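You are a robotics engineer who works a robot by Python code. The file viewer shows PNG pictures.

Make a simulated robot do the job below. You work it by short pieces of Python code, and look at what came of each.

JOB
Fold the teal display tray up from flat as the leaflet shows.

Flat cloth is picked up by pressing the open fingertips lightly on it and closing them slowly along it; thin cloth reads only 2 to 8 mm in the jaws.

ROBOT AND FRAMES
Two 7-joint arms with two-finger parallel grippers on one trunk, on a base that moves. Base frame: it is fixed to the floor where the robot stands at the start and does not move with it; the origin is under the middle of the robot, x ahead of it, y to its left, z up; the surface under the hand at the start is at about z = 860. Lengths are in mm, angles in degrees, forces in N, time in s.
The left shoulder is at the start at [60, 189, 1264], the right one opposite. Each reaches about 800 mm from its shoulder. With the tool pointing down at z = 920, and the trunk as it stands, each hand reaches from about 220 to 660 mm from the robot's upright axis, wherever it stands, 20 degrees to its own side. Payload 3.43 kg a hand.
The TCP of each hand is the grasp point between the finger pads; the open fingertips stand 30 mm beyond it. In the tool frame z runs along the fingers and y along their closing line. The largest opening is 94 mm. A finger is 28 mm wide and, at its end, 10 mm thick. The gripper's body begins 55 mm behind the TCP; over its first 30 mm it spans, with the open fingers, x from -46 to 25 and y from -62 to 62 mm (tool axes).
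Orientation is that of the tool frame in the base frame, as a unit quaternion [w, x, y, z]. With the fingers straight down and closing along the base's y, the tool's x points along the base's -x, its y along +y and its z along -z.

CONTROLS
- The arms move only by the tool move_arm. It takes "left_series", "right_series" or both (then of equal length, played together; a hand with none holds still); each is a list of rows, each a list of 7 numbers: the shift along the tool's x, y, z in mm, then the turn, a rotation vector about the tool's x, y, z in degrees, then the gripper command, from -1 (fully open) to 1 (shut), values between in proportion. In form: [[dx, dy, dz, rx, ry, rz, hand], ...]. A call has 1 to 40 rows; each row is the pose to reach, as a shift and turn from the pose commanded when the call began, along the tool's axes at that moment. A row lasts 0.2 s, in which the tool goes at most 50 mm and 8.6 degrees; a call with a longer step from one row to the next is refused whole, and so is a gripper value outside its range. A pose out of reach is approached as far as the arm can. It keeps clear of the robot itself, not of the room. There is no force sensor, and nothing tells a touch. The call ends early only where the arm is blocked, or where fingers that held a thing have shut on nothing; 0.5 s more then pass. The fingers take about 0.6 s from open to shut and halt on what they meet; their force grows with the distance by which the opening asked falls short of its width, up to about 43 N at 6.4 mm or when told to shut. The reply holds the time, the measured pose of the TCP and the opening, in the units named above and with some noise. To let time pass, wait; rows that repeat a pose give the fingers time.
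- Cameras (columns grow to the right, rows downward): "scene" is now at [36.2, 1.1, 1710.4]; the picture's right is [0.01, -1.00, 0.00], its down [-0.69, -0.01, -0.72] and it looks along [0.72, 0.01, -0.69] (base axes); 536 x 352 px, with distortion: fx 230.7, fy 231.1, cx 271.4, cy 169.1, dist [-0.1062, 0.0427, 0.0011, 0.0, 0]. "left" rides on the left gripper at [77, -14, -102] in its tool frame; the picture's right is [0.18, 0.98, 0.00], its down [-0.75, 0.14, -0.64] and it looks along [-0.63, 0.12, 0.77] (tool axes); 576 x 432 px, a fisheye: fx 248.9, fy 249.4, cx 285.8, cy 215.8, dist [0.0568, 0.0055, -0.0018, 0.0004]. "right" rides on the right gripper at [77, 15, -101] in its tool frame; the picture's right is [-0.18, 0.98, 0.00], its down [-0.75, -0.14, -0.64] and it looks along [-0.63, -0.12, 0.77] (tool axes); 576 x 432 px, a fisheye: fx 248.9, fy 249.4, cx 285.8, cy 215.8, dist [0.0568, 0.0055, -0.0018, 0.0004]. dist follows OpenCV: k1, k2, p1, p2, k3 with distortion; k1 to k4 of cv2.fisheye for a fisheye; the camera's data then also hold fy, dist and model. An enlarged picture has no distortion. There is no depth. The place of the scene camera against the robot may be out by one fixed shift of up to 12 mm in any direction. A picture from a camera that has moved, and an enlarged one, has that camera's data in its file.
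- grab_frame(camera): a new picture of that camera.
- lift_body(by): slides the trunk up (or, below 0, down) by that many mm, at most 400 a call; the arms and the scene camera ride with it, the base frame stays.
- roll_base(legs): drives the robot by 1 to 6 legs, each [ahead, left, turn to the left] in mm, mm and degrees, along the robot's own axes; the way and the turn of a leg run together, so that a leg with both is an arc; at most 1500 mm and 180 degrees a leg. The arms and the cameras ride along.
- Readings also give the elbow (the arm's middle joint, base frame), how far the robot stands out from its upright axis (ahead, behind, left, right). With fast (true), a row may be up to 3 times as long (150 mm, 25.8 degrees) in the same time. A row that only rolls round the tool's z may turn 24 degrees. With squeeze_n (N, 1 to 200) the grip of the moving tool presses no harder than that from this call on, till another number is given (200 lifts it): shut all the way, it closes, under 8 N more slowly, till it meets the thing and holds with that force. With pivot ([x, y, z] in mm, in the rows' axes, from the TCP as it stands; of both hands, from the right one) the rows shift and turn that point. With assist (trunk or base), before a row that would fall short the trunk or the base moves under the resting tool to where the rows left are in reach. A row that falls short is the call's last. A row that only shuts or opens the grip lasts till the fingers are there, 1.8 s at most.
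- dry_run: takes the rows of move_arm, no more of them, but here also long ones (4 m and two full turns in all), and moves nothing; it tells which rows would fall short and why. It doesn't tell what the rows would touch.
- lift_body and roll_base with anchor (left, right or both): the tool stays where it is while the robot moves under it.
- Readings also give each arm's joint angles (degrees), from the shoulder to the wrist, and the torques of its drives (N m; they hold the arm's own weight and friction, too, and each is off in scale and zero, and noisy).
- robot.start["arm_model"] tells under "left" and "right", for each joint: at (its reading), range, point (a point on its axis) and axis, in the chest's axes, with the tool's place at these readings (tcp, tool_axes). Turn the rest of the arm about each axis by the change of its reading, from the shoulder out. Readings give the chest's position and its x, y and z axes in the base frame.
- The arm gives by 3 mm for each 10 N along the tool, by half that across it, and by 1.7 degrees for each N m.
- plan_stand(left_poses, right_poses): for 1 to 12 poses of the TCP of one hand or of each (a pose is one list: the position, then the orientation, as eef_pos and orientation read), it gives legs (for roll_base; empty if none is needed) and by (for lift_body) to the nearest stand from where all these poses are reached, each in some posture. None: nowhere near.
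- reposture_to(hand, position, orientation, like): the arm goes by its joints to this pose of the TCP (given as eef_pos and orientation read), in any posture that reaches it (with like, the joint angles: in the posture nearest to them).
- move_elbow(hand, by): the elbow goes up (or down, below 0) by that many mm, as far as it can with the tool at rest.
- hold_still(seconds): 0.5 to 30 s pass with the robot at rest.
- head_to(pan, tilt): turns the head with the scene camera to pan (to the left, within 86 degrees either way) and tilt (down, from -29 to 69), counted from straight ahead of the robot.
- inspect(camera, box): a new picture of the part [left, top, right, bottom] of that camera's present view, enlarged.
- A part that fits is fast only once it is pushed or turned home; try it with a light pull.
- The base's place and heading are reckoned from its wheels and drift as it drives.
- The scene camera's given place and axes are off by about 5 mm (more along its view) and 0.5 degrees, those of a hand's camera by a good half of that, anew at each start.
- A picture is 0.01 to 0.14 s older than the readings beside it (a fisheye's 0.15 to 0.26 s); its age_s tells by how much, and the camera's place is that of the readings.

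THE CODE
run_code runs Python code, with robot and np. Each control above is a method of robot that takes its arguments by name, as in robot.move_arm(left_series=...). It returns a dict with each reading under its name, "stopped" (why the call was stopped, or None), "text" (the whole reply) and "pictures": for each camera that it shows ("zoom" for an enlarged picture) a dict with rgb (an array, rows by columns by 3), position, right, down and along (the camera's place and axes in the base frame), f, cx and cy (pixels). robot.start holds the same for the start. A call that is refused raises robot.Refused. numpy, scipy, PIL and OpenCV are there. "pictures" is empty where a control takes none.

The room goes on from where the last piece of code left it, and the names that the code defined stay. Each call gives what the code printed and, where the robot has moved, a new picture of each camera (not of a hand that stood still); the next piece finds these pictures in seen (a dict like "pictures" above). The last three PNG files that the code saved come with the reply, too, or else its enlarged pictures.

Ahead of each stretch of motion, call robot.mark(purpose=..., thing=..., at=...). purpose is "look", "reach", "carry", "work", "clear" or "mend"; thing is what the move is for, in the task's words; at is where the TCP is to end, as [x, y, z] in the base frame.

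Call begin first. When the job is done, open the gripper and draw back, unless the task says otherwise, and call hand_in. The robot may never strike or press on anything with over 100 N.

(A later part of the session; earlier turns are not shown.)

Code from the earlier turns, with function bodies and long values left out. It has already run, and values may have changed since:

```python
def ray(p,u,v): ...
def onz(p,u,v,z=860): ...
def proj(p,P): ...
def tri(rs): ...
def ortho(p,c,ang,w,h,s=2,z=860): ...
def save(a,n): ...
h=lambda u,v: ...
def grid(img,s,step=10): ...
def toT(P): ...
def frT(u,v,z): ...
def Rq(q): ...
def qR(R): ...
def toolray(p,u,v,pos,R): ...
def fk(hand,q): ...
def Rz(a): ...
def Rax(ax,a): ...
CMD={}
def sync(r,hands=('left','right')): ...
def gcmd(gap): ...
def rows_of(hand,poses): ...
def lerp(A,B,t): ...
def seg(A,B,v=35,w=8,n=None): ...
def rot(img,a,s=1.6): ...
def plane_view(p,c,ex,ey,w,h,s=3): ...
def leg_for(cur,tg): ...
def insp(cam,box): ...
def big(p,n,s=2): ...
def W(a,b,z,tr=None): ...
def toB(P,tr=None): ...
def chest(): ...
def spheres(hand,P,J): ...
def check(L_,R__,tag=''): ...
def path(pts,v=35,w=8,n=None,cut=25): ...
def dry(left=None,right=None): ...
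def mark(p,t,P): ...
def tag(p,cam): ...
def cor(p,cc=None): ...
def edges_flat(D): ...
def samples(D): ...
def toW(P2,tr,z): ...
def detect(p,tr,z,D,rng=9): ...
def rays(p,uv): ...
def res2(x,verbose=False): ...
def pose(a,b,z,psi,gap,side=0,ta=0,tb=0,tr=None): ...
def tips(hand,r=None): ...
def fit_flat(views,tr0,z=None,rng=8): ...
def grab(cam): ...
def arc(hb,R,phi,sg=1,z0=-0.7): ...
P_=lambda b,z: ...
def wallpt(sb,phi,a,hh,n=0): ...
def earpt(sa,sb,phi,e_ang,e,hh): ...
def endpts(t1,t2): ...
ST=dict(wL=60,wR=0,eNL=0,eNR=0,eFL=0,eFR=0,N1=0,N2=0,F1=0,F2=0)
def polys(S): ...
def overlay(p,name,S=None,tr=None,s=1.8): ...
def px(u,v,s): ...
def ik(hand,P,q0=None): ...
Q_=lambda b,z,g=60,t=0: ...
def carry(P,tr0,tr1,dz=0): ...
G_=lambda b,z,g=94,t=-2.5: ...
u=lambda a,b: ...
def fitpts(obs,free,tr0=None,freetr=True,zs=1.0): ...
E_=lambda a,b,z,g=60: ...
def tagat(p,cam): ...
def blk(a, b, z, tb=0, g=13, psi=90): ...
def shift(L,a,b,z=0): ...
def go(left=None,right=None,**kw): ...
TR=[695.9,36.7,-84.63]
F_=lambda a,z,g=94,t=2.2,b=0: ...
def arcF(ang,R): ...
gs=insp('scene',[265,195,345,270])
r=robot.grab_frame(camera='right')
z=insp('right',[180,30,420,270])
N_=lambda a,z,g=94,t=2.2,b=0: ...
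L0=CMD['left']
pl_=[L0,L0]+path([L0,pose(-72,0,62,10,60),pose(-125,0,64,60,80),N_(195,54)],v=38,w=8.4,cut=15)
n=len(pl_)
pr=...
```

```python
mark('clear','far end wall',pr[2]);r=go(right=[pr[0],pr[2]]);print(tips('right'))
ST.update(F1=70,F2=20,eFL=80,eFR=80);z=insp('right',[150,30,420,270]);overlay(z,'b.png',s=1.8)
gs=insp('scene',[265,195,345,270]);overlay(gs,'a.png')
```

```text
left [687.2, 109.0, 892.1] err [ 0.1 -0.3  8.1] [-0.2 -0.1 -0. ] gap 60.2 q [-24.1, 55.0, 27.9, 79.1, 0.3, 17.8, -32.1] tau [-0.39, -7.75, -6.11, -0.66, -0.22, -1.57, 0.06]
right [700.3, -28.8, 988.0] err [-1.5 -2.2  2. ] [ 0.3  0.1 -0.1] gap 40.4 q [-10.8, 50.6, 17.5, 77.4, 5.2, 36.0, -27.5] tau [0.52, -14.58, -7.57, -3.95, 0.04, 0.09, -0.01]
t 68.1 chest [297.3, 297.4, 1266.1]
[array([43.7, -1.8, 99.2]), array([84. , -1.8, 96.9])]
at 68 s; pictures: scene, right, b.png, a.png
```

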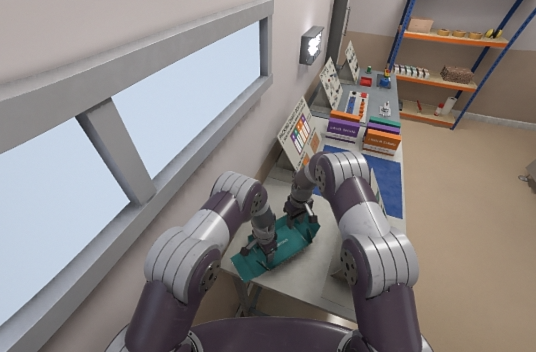

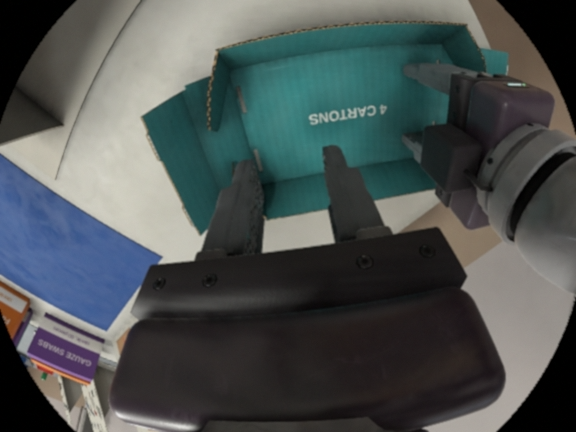

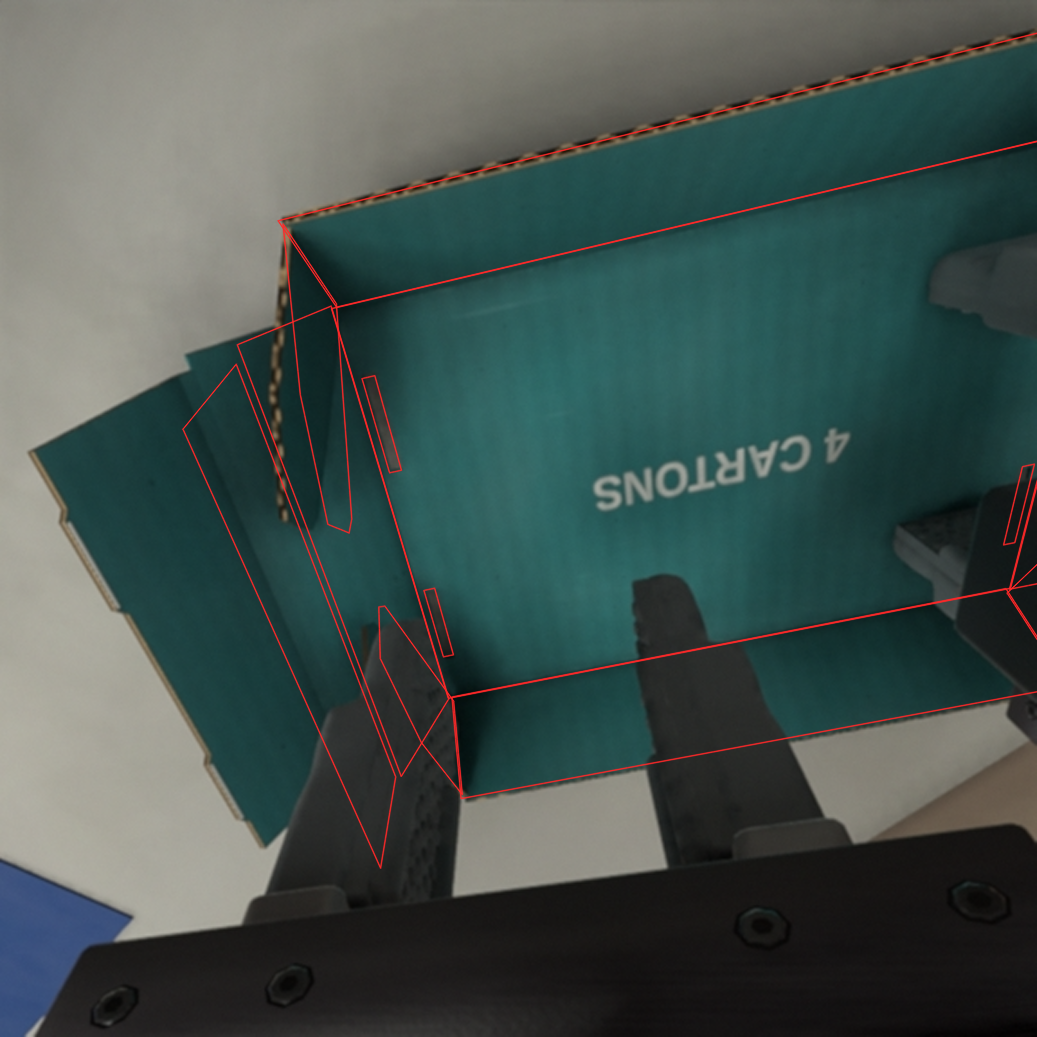

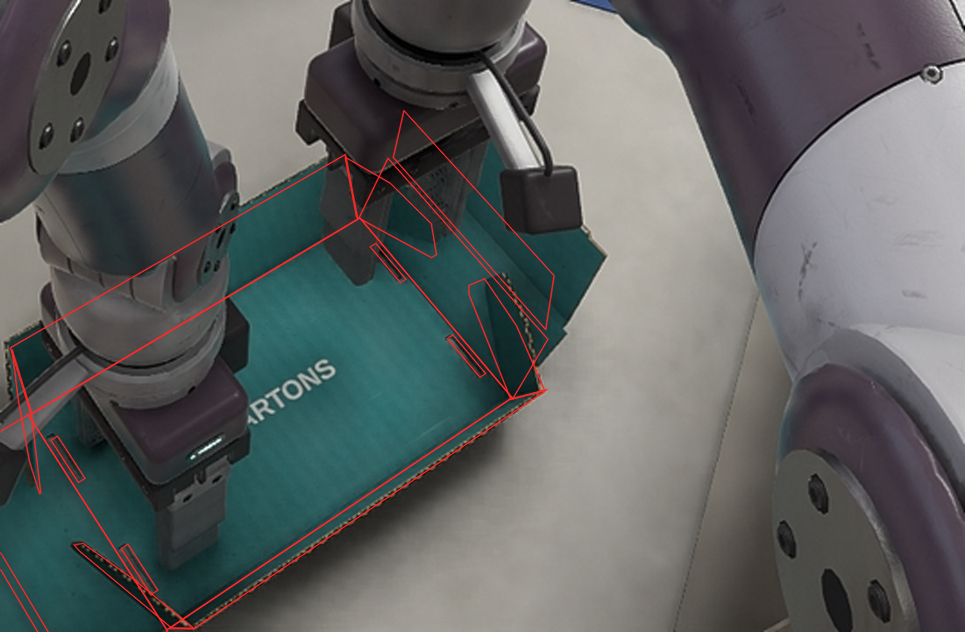

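```python
z=insp('right',[130,30,420,270]);ST.update(F1=45,F2=8,eFL=70,eFR=68);overlay(z,'b.png',s=1.8)
zl_=insp('left',[110,60,470,270]);overlay(zl_,'a.png',s=1.8)
```

```text
at 68 s; pictures: b.png, a.png
```

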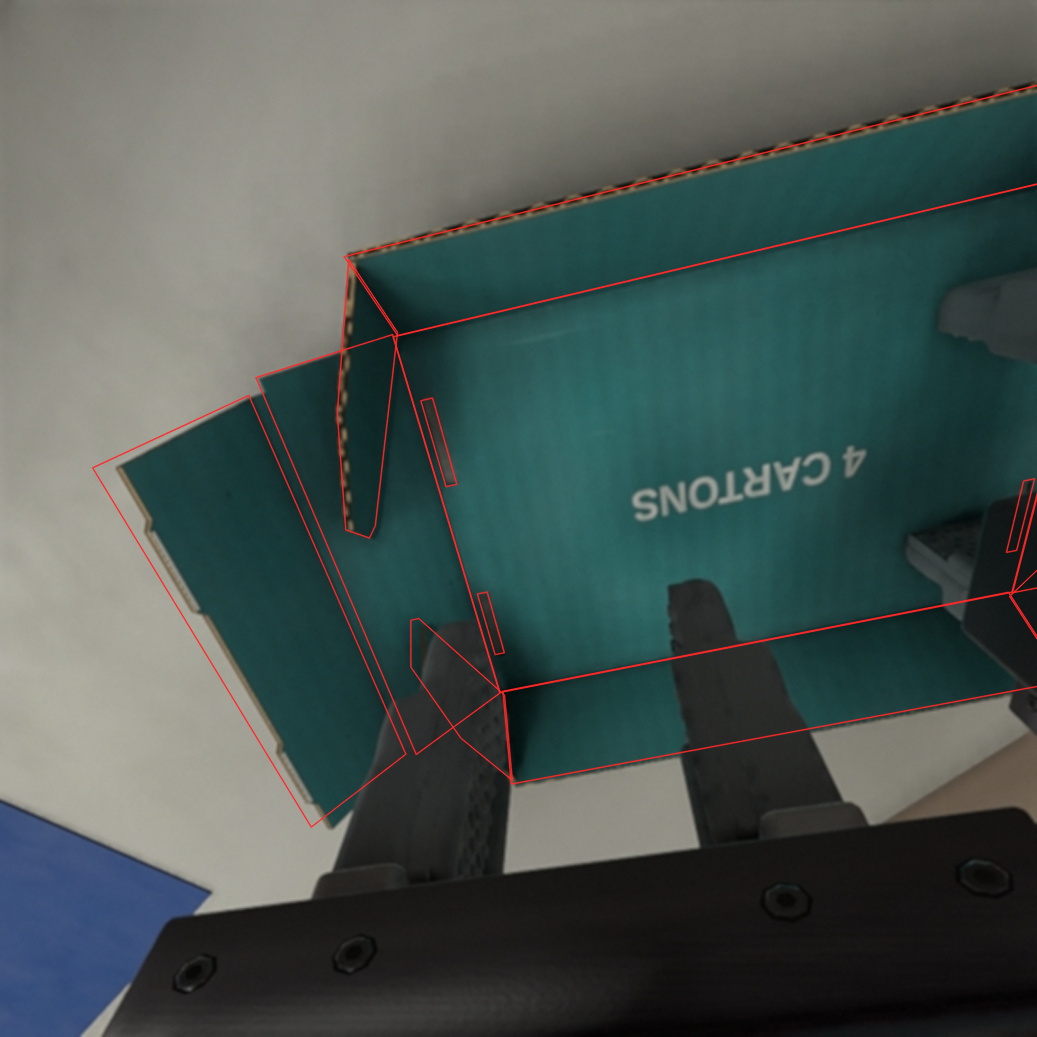

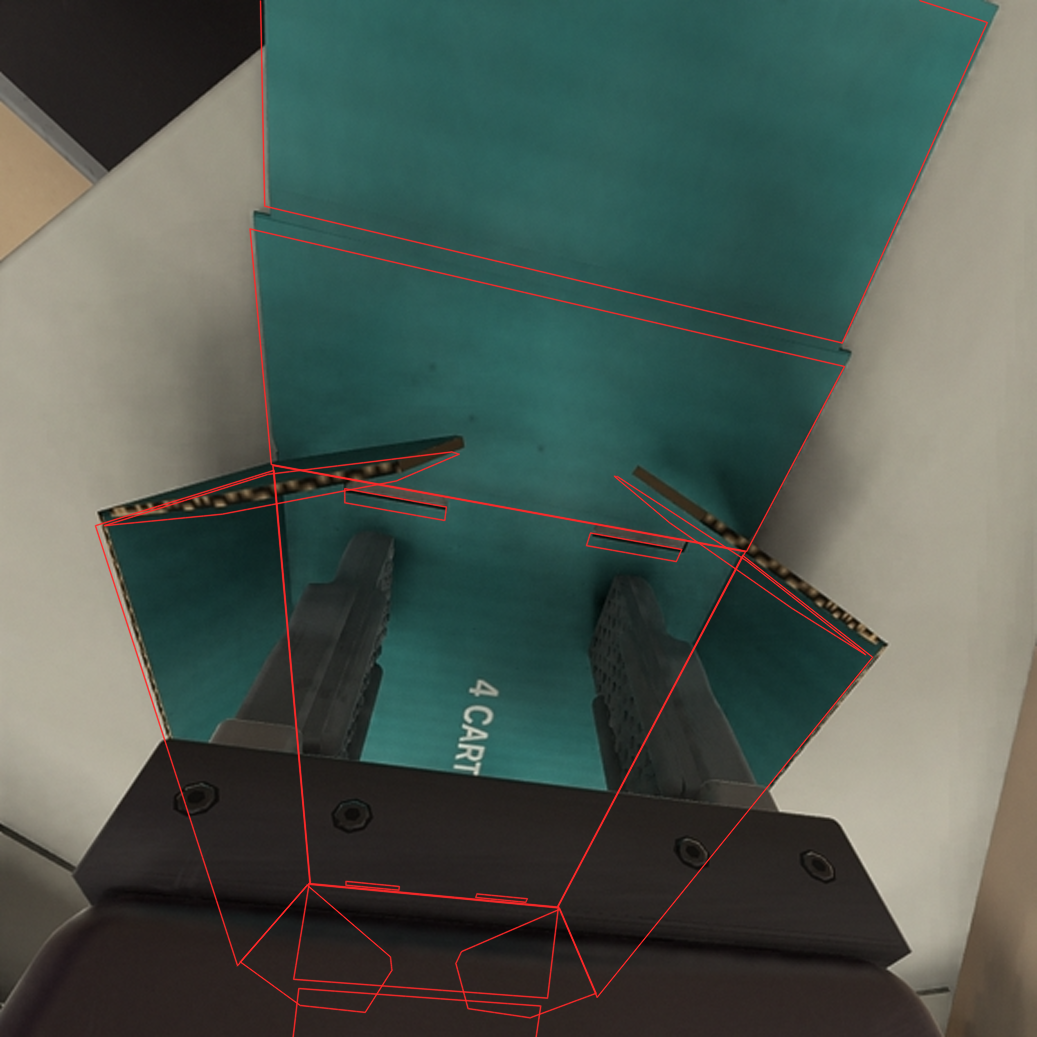

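```python
ST.update(F2=14,wL=66,wR=65,eNL=67,eNR=68)
H_=lambda a,z,g=24:pose(a+10,1,z,90,g,1)
pa=[H_(72,94,30),H_(115,92),H_(155,87),H_(165,76),H_(161,62)]
pb=[H_(146,67),H_(128,73),H_(109,76),H_(91,73),H_(77,68),H_(71,65.5)]
for p in pa[2:]+pb[-1:]: check(CMD['left'],p)
if dry(None,pa+pb):
    mark('reach','far end wall',pa[-1]);r=go(right=pa)
    mark('work','far end wall',pb[-1]);r=go(right=pb);print(tips('right'))
    ST.update(F1=90,F2=50,eFL=90,eFR=90);z=insp('right',[220,40,440,270]);overlay(z,'b.png',s=1.8)
    gs=insp('scene',[265,195,345,270]);overlay(gs,'a.png')
```

```text
arms 136 (22, 15) leaflet 62 wall 73 L [-24.  56.  28.  78.   0.  18. -32.] 0 R [ -1.  60.  17.  57.  -0.  45. -33.] 0
 arms 136 (23, 15) leaflet 63 wall 73 L [-24.  56.  28.  78.   0.  18. -32.] 0 R [  0.  63.  17.  54.  -0.  46. -34.] 0
 arms 132 (23, 15) leaflet 71 wall 73 L [-24.  56.  28.  78.   0.  18. -32.] 0 R [ -0.  64.  17.  54.  -0.  45. -34.] 0
 arms 53 (35, 46) leaflet 112 wall 73 L [-24.  56.  28.  78.   0.  18. -32.] 0 R [ -9.  57.  18.  72.  -0.  34. -25.] 0
dry: every row is in reach
left [687.3, 108.9, 892.1] err [ 0.2 -0.4  8.1] [-0.2 -0.1 -0. ] gap 60.2 q [-24.0, 54.9, 28.0, 79.2, 0.3, 17.7, -32.3] tau [0.15, -7.02, -6.01, -0.68, -0.22, -1.42, -0.02]
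right [713.1, -146.1, 952.9] err [-0.9 -0.7  0.9] [ 0.3  0.1 -0.1] gap 24.2 q [0.1, 66.3, 11.1, 59.4, 0.3, 43.4, -34.3] tau [-0.03, -16.51, -7.85, -4.26, -0.05, -0.05, 0.06]
t 69.5 chest [297.3, 296.8, 1266.2]
left [687.3, 108.9, 892.1] err [ 0.2 -0.4  8.1] [-0.2 -0.1 -0. ] gap 60.2 q [-24.0, 55.0, 27.9, 79.1, 0.4, 17.8, -32.3] tau [0.54, -7.59, -5.84, -0.77, -0.3, -1.58, 0.02]
right [705.1, -58.3, 956.5] err [-0.5 -2.5  1. ] [0.2 0.  0. ] gap 24.0 q [-8.8, 56.1, 17.8, 72.1, 0.4, 34.1, -25.6] tau [-0.02, -14.84, -7.0, -2.84, 0.17, 0.24, -0.03]
t 71.1 chest [297.0, 297.0, 1266.1]
[array([83.3,  0.3, 66.5]), array([107.3,   0.3,  66.5])]
at 71 s; pictures: scene, right, b.png, a.png
```

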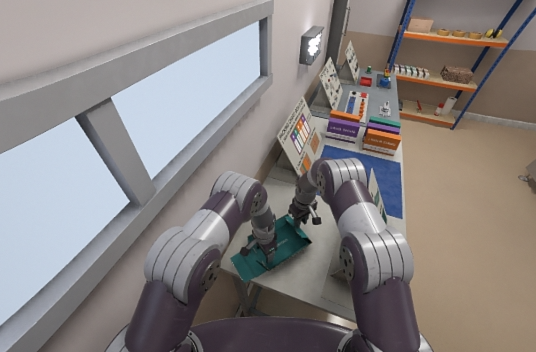

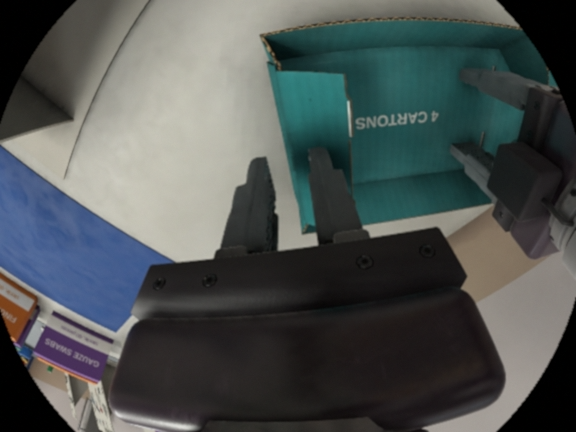

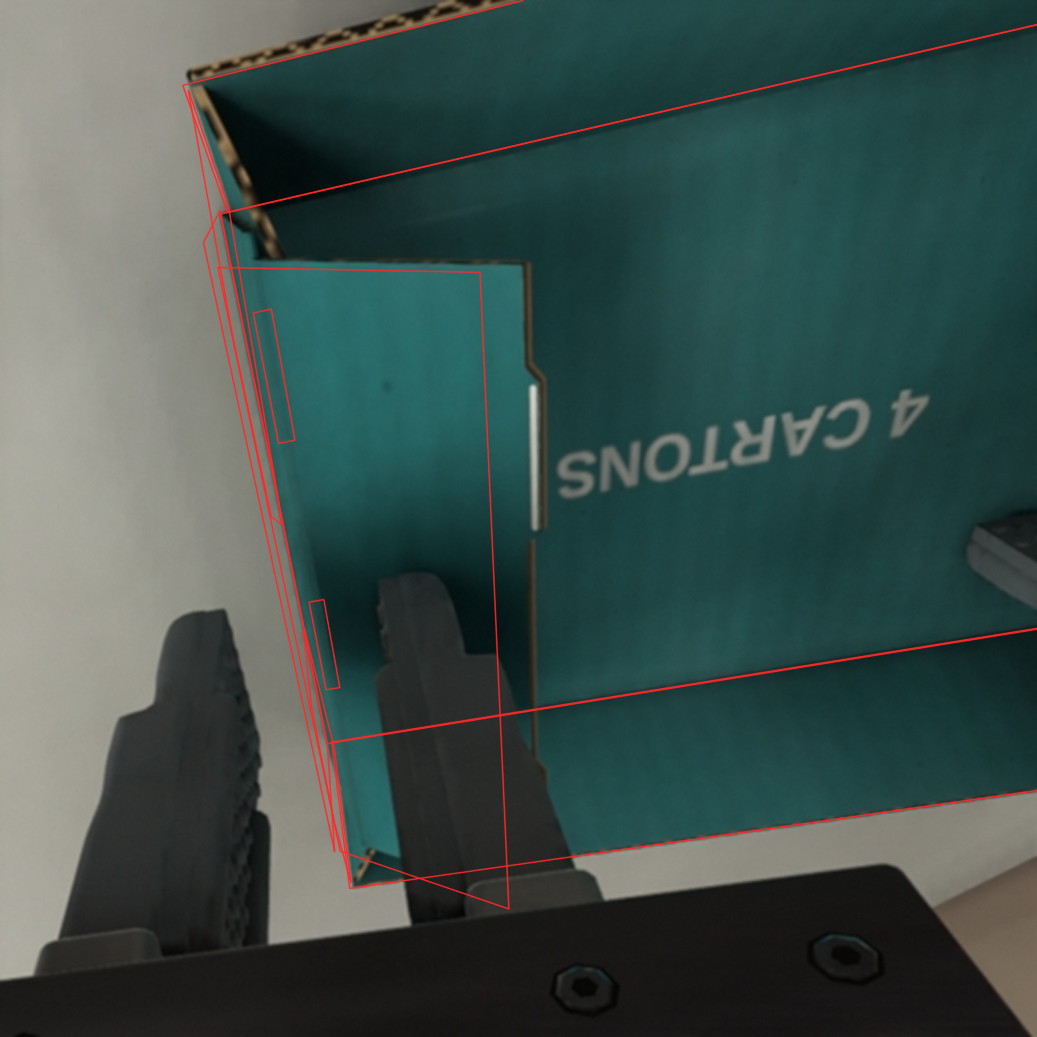

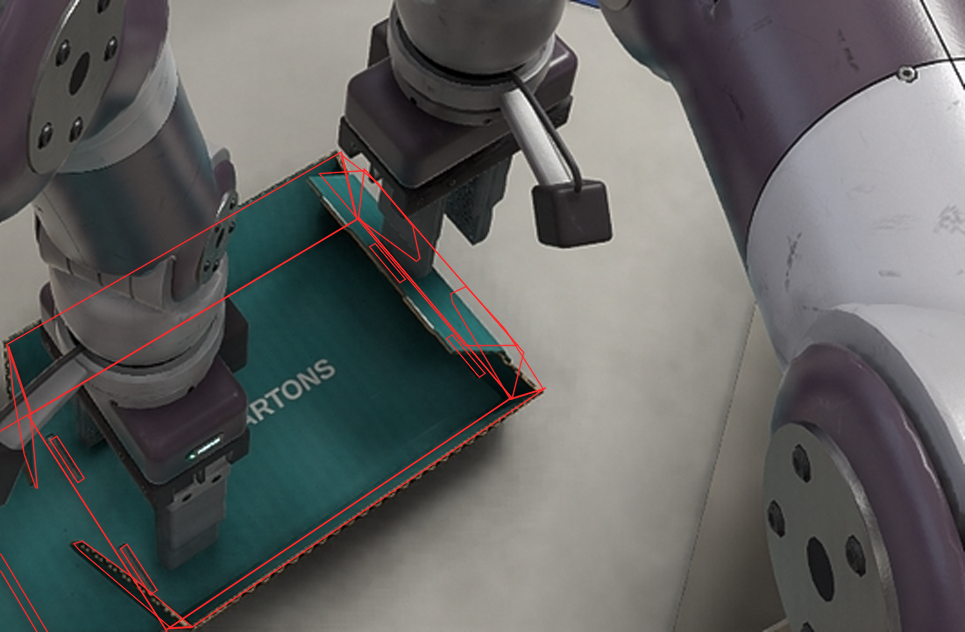

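```python
ST.update(F1=95,F2=47)
K_=lambda a,z,g=60,b=0.5:pose(a,b,z,0,g)
pl_=[K_(-70,20),K_(-76,54),K_(-98,63),K_(-122,58)]
mark('reach','near ears',pl_[-1]);r=go(pl_);print(tips('left'))
zl_=insp('left',[110,100,470,270]);overlay(zl_,'a.png',s=1.8)
z=insp('right',[220,10,576,270]);overlay(z,'b.png',s=1.8)
gs=insp('scene',[228,200,338,290]);overlay(gs,'c.png')
```

```text
left [684.0, 160.1, 949.2] err [-1.   1.9  1.2] [-0.3 -0.2 -0. ] gap 60.2 q [-19.6, 39.4, 32.0, 93.8, 0.3, 14.4, -36.7] tau [0.17, -12.28, -11.17, -1.02, -0.16, -0.1, 0.0]
right [705.6, -58.3, 956.8] err [ 0.  -2.5  1.3] [ 0.3  0.1 -0.1] gap 24.1 q [-8.8, 55.7, 17.9, 72.5, 0.5, 34.1, -25.7] tau [0.26, -14.12, -7.06, -3.44, 0.07, -0.04, 0.05]
t 73.1 chest [299.1, 295.8, 1266.8]
[array([-123.8,   29.9,   59.3]), array([-123.8,  -30.3,   59.1])]
at 73 s; pictures: scene, left, a.png, b.png, c.png
```

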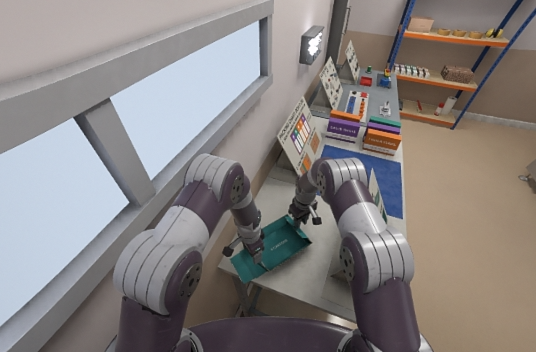

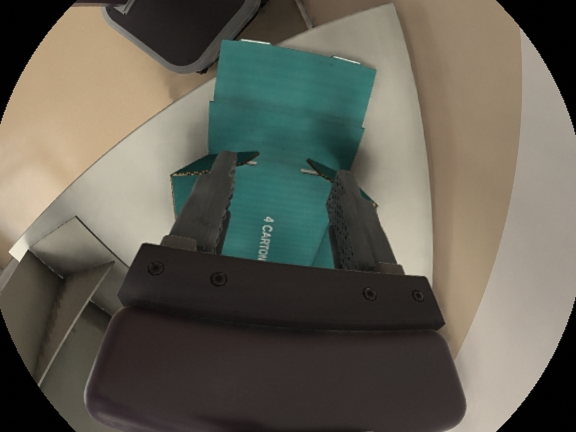

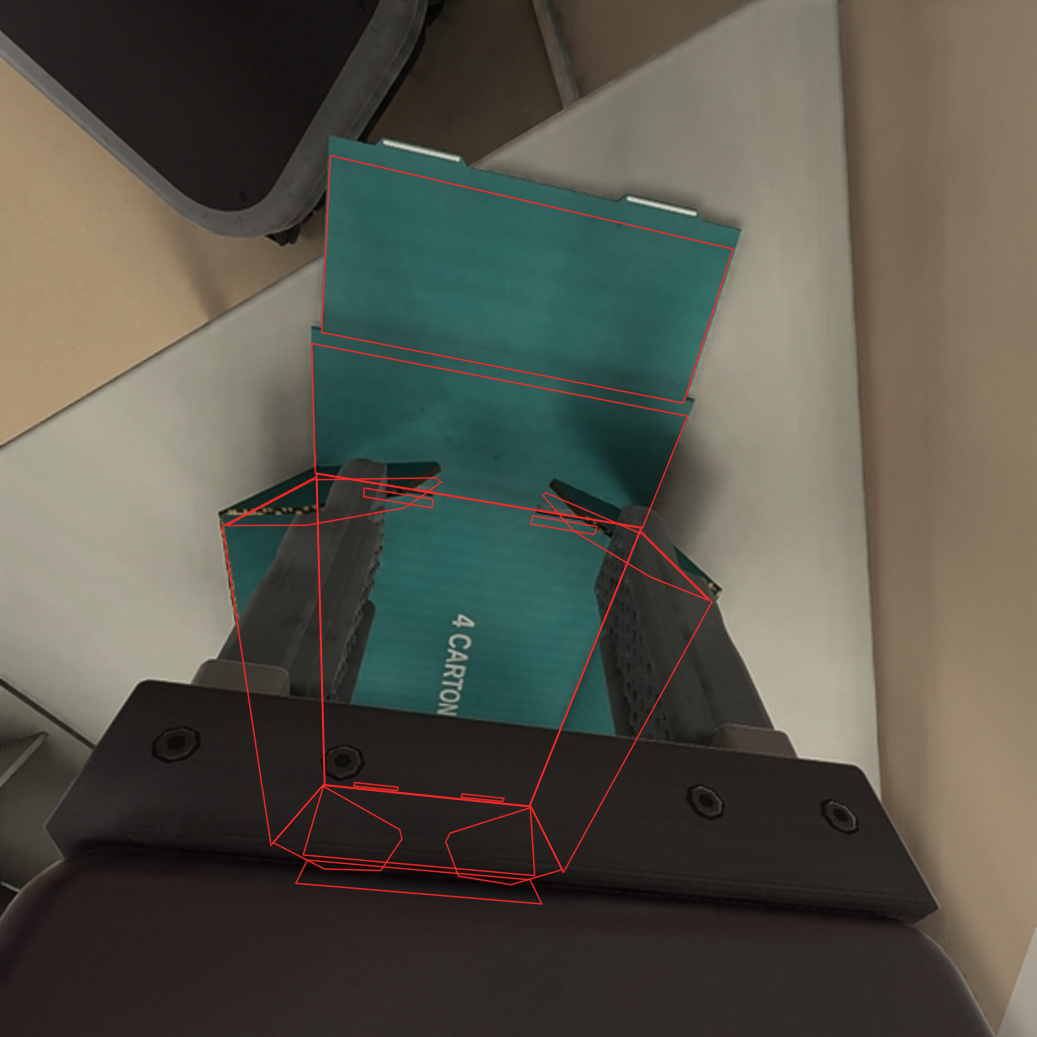

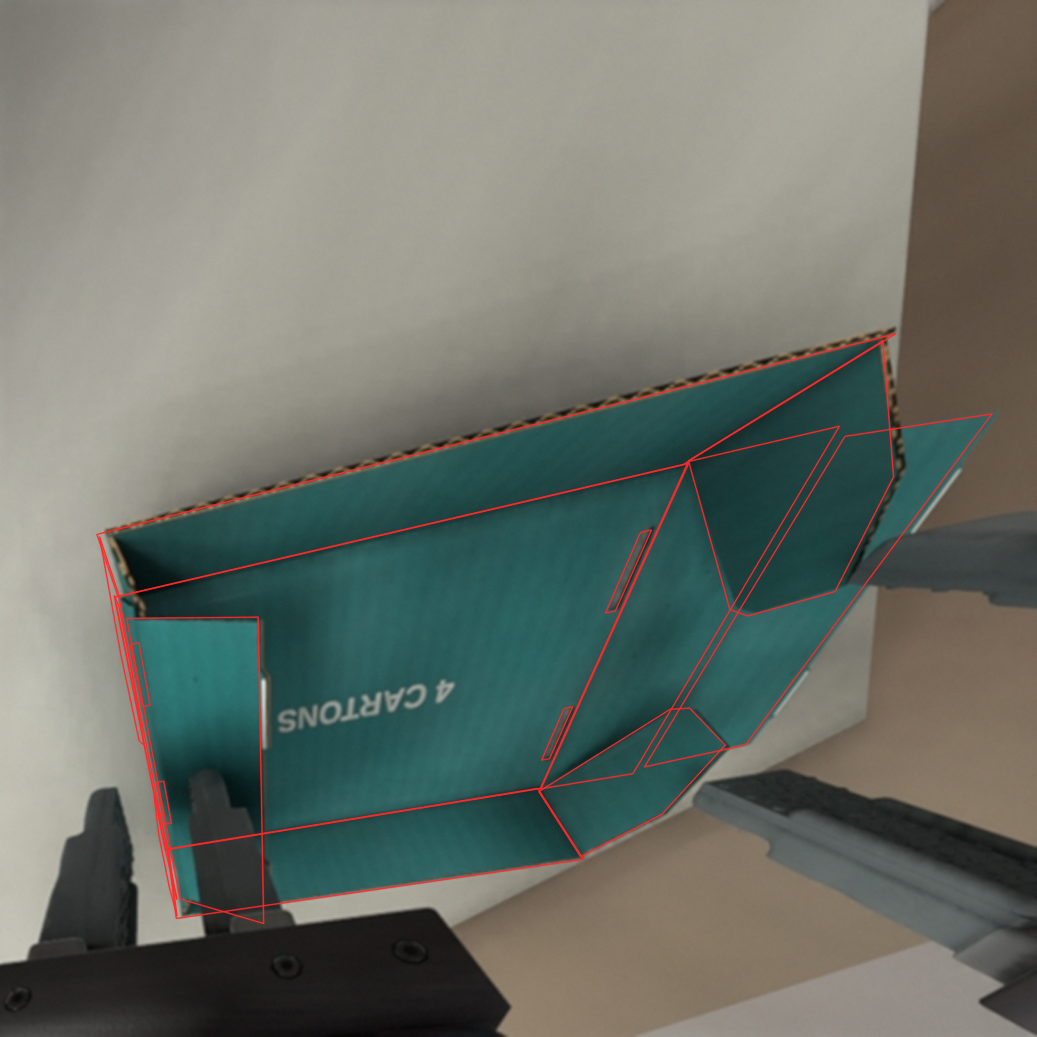

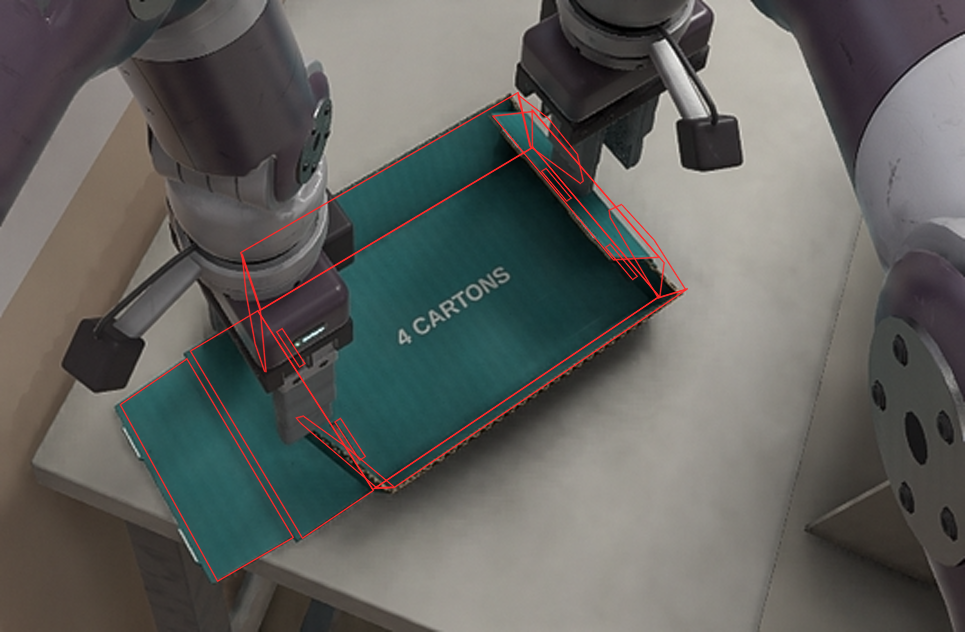

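```python
pl_=[K_(-122,46,60),K_(-120,41,56),K_(-112,36,42),K_(-103,32,27),K_(-97,30,17)]
mark('work','long walls',pl_[-1]);r=go(pl_);print(tips('left'))
ST.update(wL=89,wR=89,eNL=98,eNR=98)
zl_=insp('left',[130,100,450,270]);overlay(zl_,'a.png',s=1.8)
z=insp('right',[220,10,576,270]);overlay(z,'b.png',s=1.8)
gs=insp('scene',[228,200,338,290]);overlay(gs,'c.png')
```

```text
left [686.9, 134.7, 928.5] err [-0.4  1.4  8.5] [-0.3 -0.  -0. ] gap 14.5 q [-21.6, 45.9, 30.3, 87.1, 0.7, 16.5, -34.9] tau [-0.64, -6.19, -6.3, -1.16, -0.01, -1.72, -0.01]
right [703.7, -57.1, 956.5] err [-1.9 -1.3  1. ] [ 0.1 -0.1 -0.1] gap 23.8 q [-8.8, 56.1, 17.8, 72.1, 0.3, 34.1, -25.5] tau [0.14, -13.89, -7.12, -3.76, 0.17, 0.2, -0.01]
t 74.5 chest [296.9, 297.8, 1267.5]
[array([-98.2,   7.5,  38.5]), array([-98.2,  -7. ,  38.5])]
at 76 s; pictures: scene, left, a.png, b.png, c.png
```

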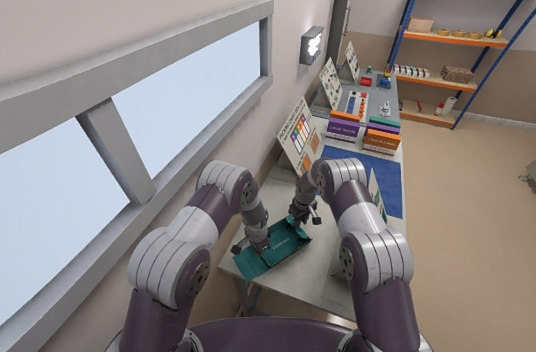

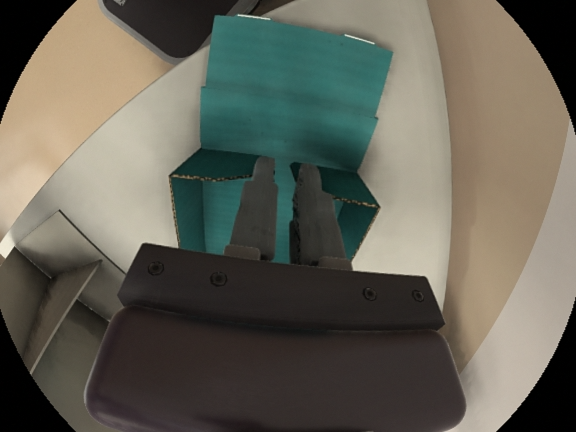

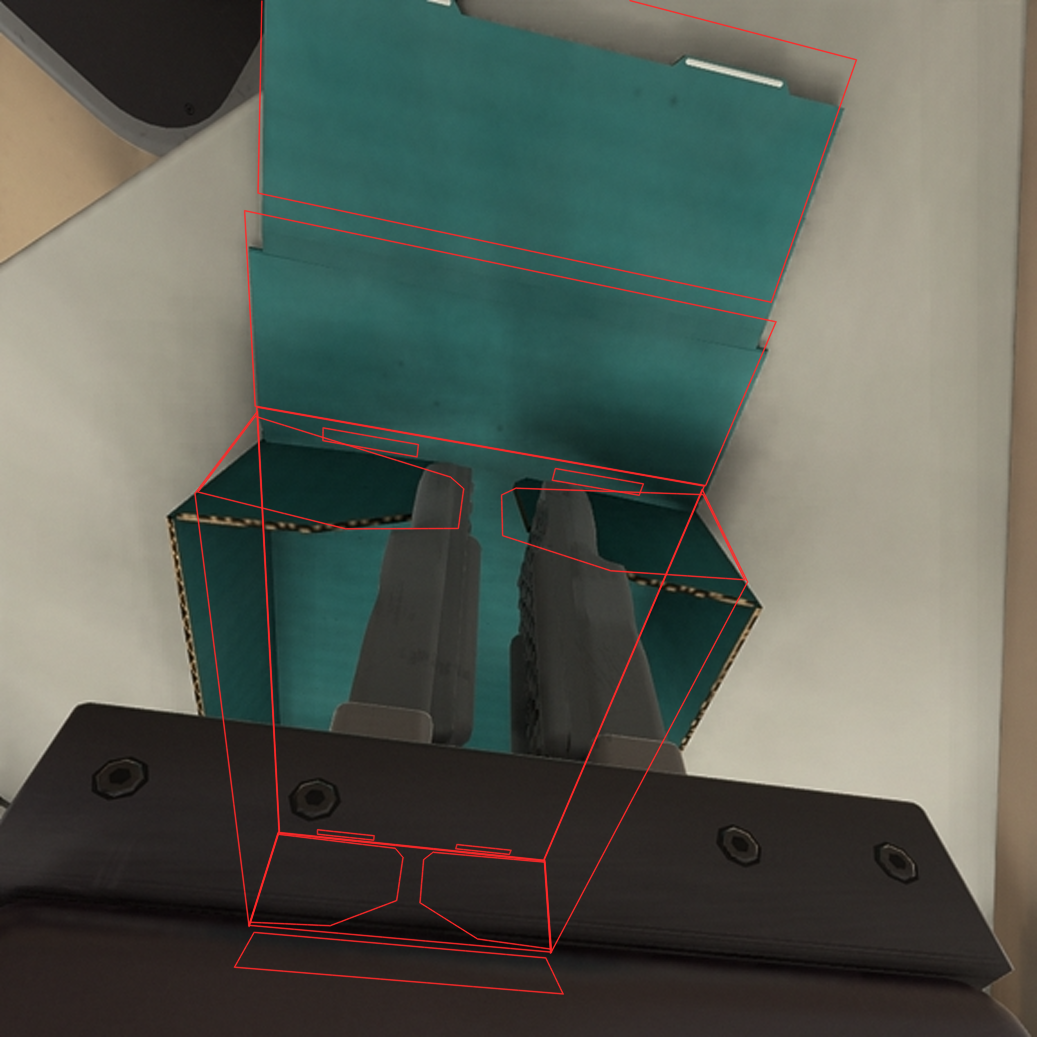

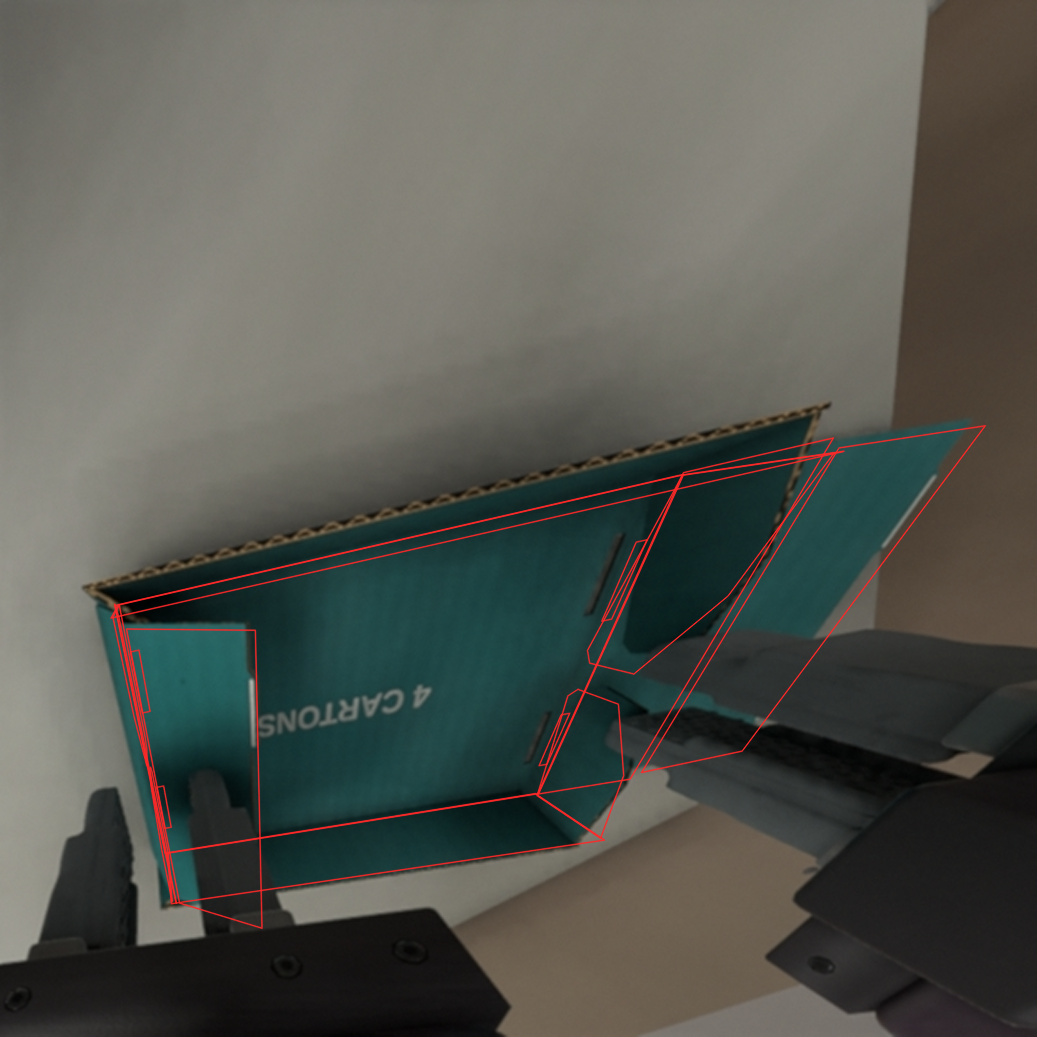

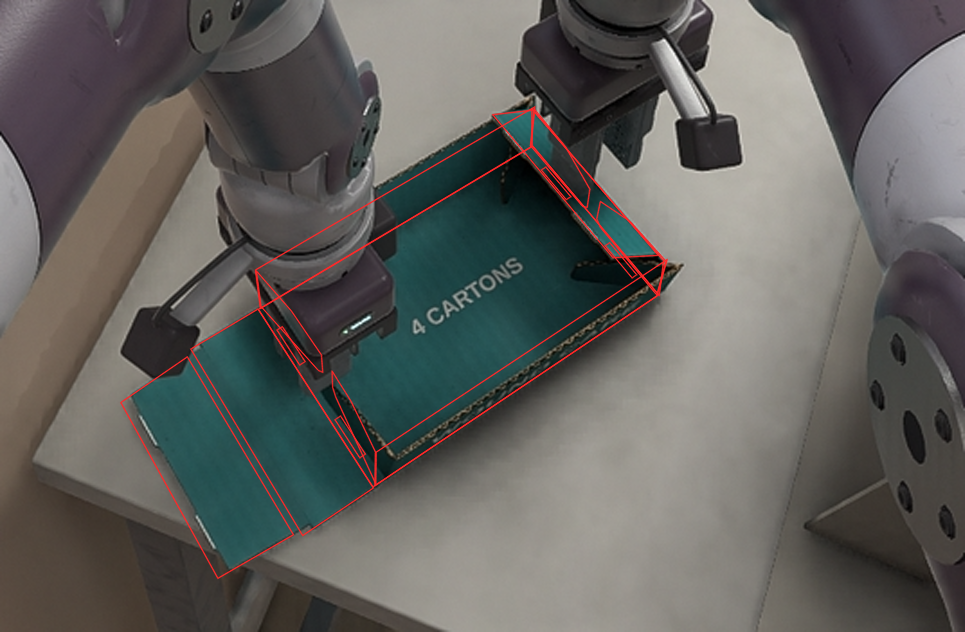

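```python
pr=[H_(78,66),H_(83,65.5)]
mark('mend','far end wall',pr[-1]);r=go(right=pr)
pl_=[K_(-97,30,5)]
mark('work','long walls',pl_[-1]);r=go(pl_);print(tips('left'),tips('right'))
TR=[*(W(9,0,0)[:2]),TR[2]];ST.update(eNL=85,eNR=85,F1=91,F2=50)
zl_=insp('left',[130,100,450,270]);overlay(zl_,'a.png',s=1.8)
z=insp('right',[220,10,576,270]);overlay(z,'b.png',s=1.8)
gs=insp('scene',[245,205,330,280]);big(gs,'c.png')
```

```text
left [687.4, 133.9, 929.5] err [0.1 0.6 9.5] [-0.5 -0.   0.1] gap 14.5 q [-21.6, 45.8, 30.3, 87.1, 1.1, 16.4, -35.3] tau [-0.26, -6.02, -5.55, -0.8, -0.14, -1.16, 0.05]
right [705.7, -69.1, 958.3] err [-1.  -1.4  2.8] [ 0.5  0.  -0.1] gap 24.2 q [-7.4, 57.1, 17.0, 70.6, 0.6, 35.5, -27.0] tau [0.01, -13.94, -6.92, -3.59, -0.02, -0.09, 0.07]
t 77.4 chest [296.8, 297.4, 1267.3]
left [688.3, 133.2, 924.1] err [ 1.  -0.1  4.1] [-0.6 -0.1  0.1] gap 3.5 q [-21.8, 46.2, 30.5, 86.9, 0.9, 15.9, -35.0] tau [0.07, -9.26, -7.18, -0.35, -0.13, -0.3, 0.02]
right [706.1, -69.8, 957.5] err [-0.6 -2.1  2. ] [ 0.3  0.1 -0.1] gap 23.7 q [-7.5, 56.9, 17.2, 70.9, 0.3, 35.2, -26.8] tau [-0.64, -14.87, -6.94, -3.35, 0.18, 0.01, 0.05]
t 78.3 chest [298.5, 295.9, 1266.2]
[array([-96.5,   3.2,  34.1]), array([-96.5,  -0.3,  34.1])] [array([95. ,  0.2, 67.6]), array([118.7,   0.1,  67.4])]
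at 78 s; pictures: scene, right, left, a.png, b.png, c.png
```

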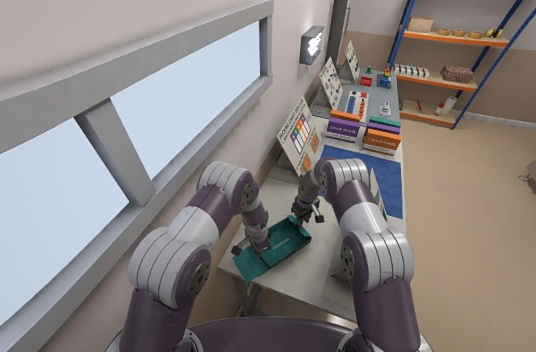

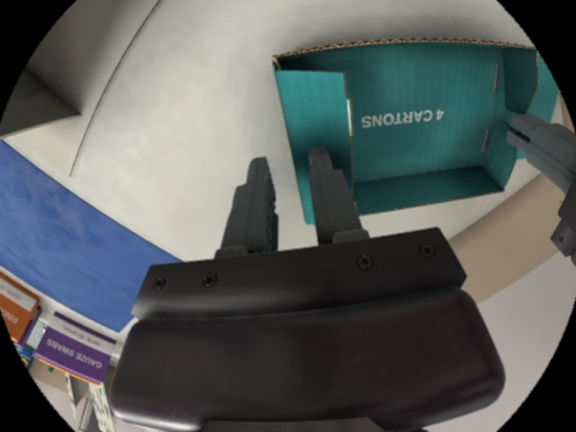

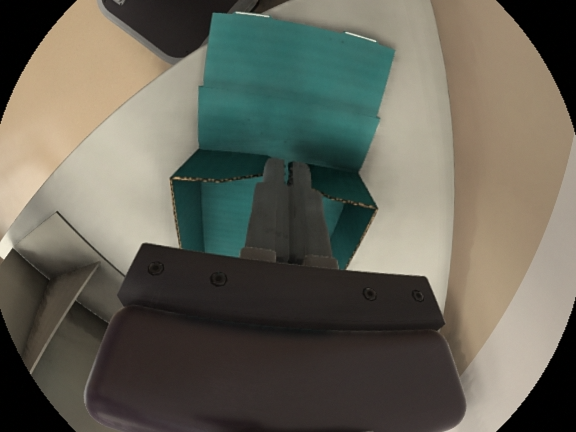

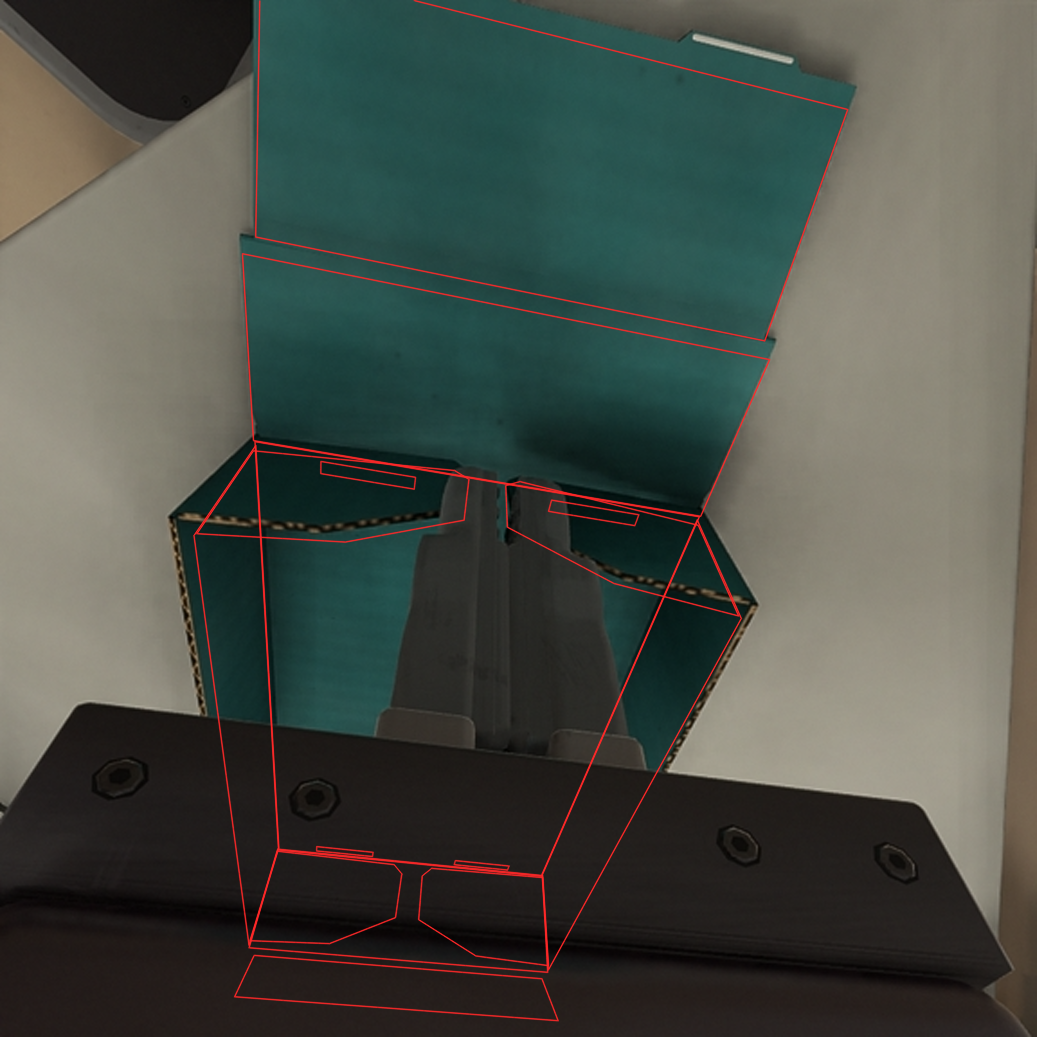

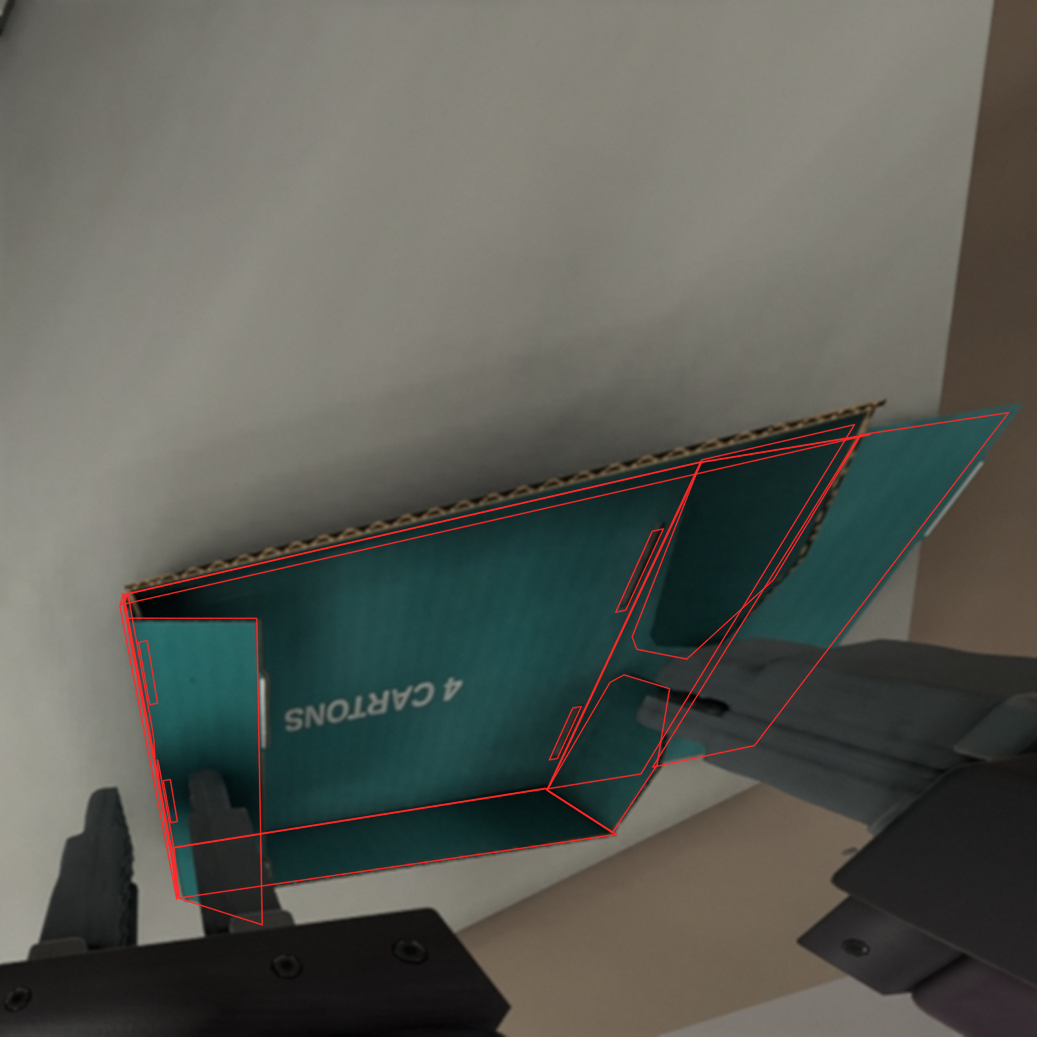

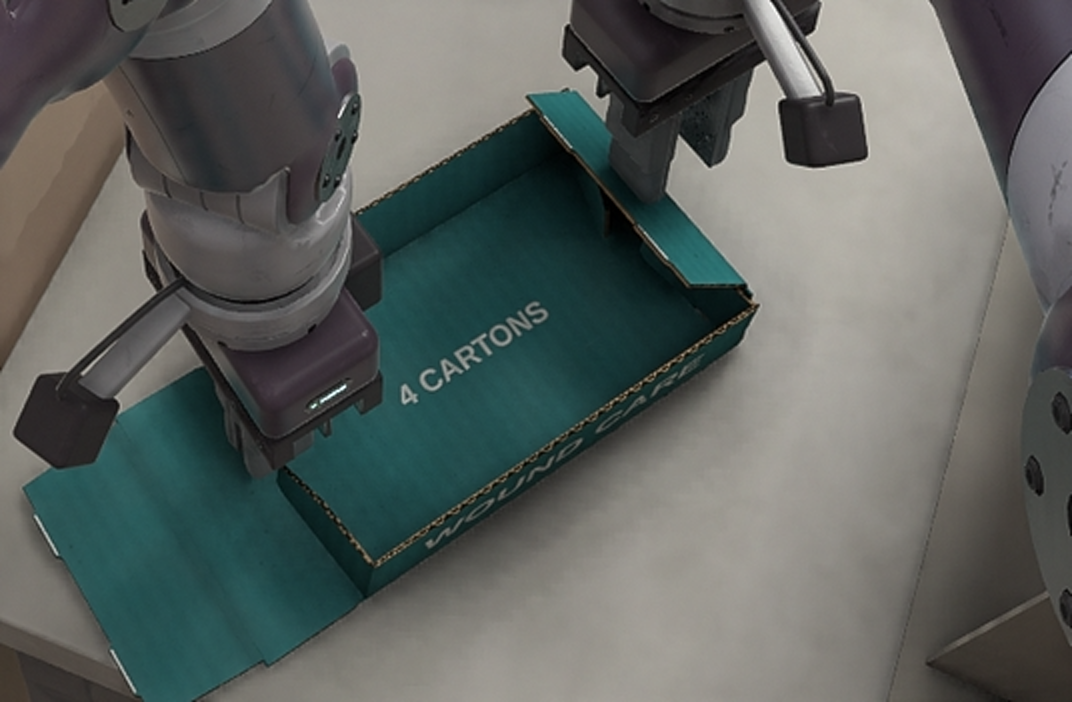

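```python
ST.update(wL=86,wR=85,eNL=82,eNR=82,eFL=104,eFR=98,F1=93,F2=48)
P1=tri([ray(cor(gs),*px(756,305,2)),ray(cor(z),*u(128,590))]);P2=tri([ray(cor(gs),*px(374,564,2)),ray(cor(z),*u(878,406))])
print(toB(P1[0]),P1[1],toB(P2[0]),P2[1])
print(toB(onz(cor(gs),*px(756,305,2),904)),toB(onz(cor(gs),*px(374,564,2),904)),toB(onz(cor(z),*u(128,590),904)),toB(onz(cor(z),*u(878,406),904)))
overlay(gs,'a.png',s=2)
z2=insp('right',[250,40,370,130]);big(z2,'b.png',1.6)
```

```text
[ 95.3 -64.   40.9] [np.float64(0.08434507368550719), np.float64(0.08434507368546648)] [-99.  -66.   41.6] [np.float64(0.34793012593023775), np.float64(0.34793012593023814)]
[ 93.7 -65.1  44. ] [-99.6 -66.5  44. ] [ 95.2 -64.3  44. ] [-95.9 -66.5  44. ]
at 78 s; pictures: a.png, b.png
```

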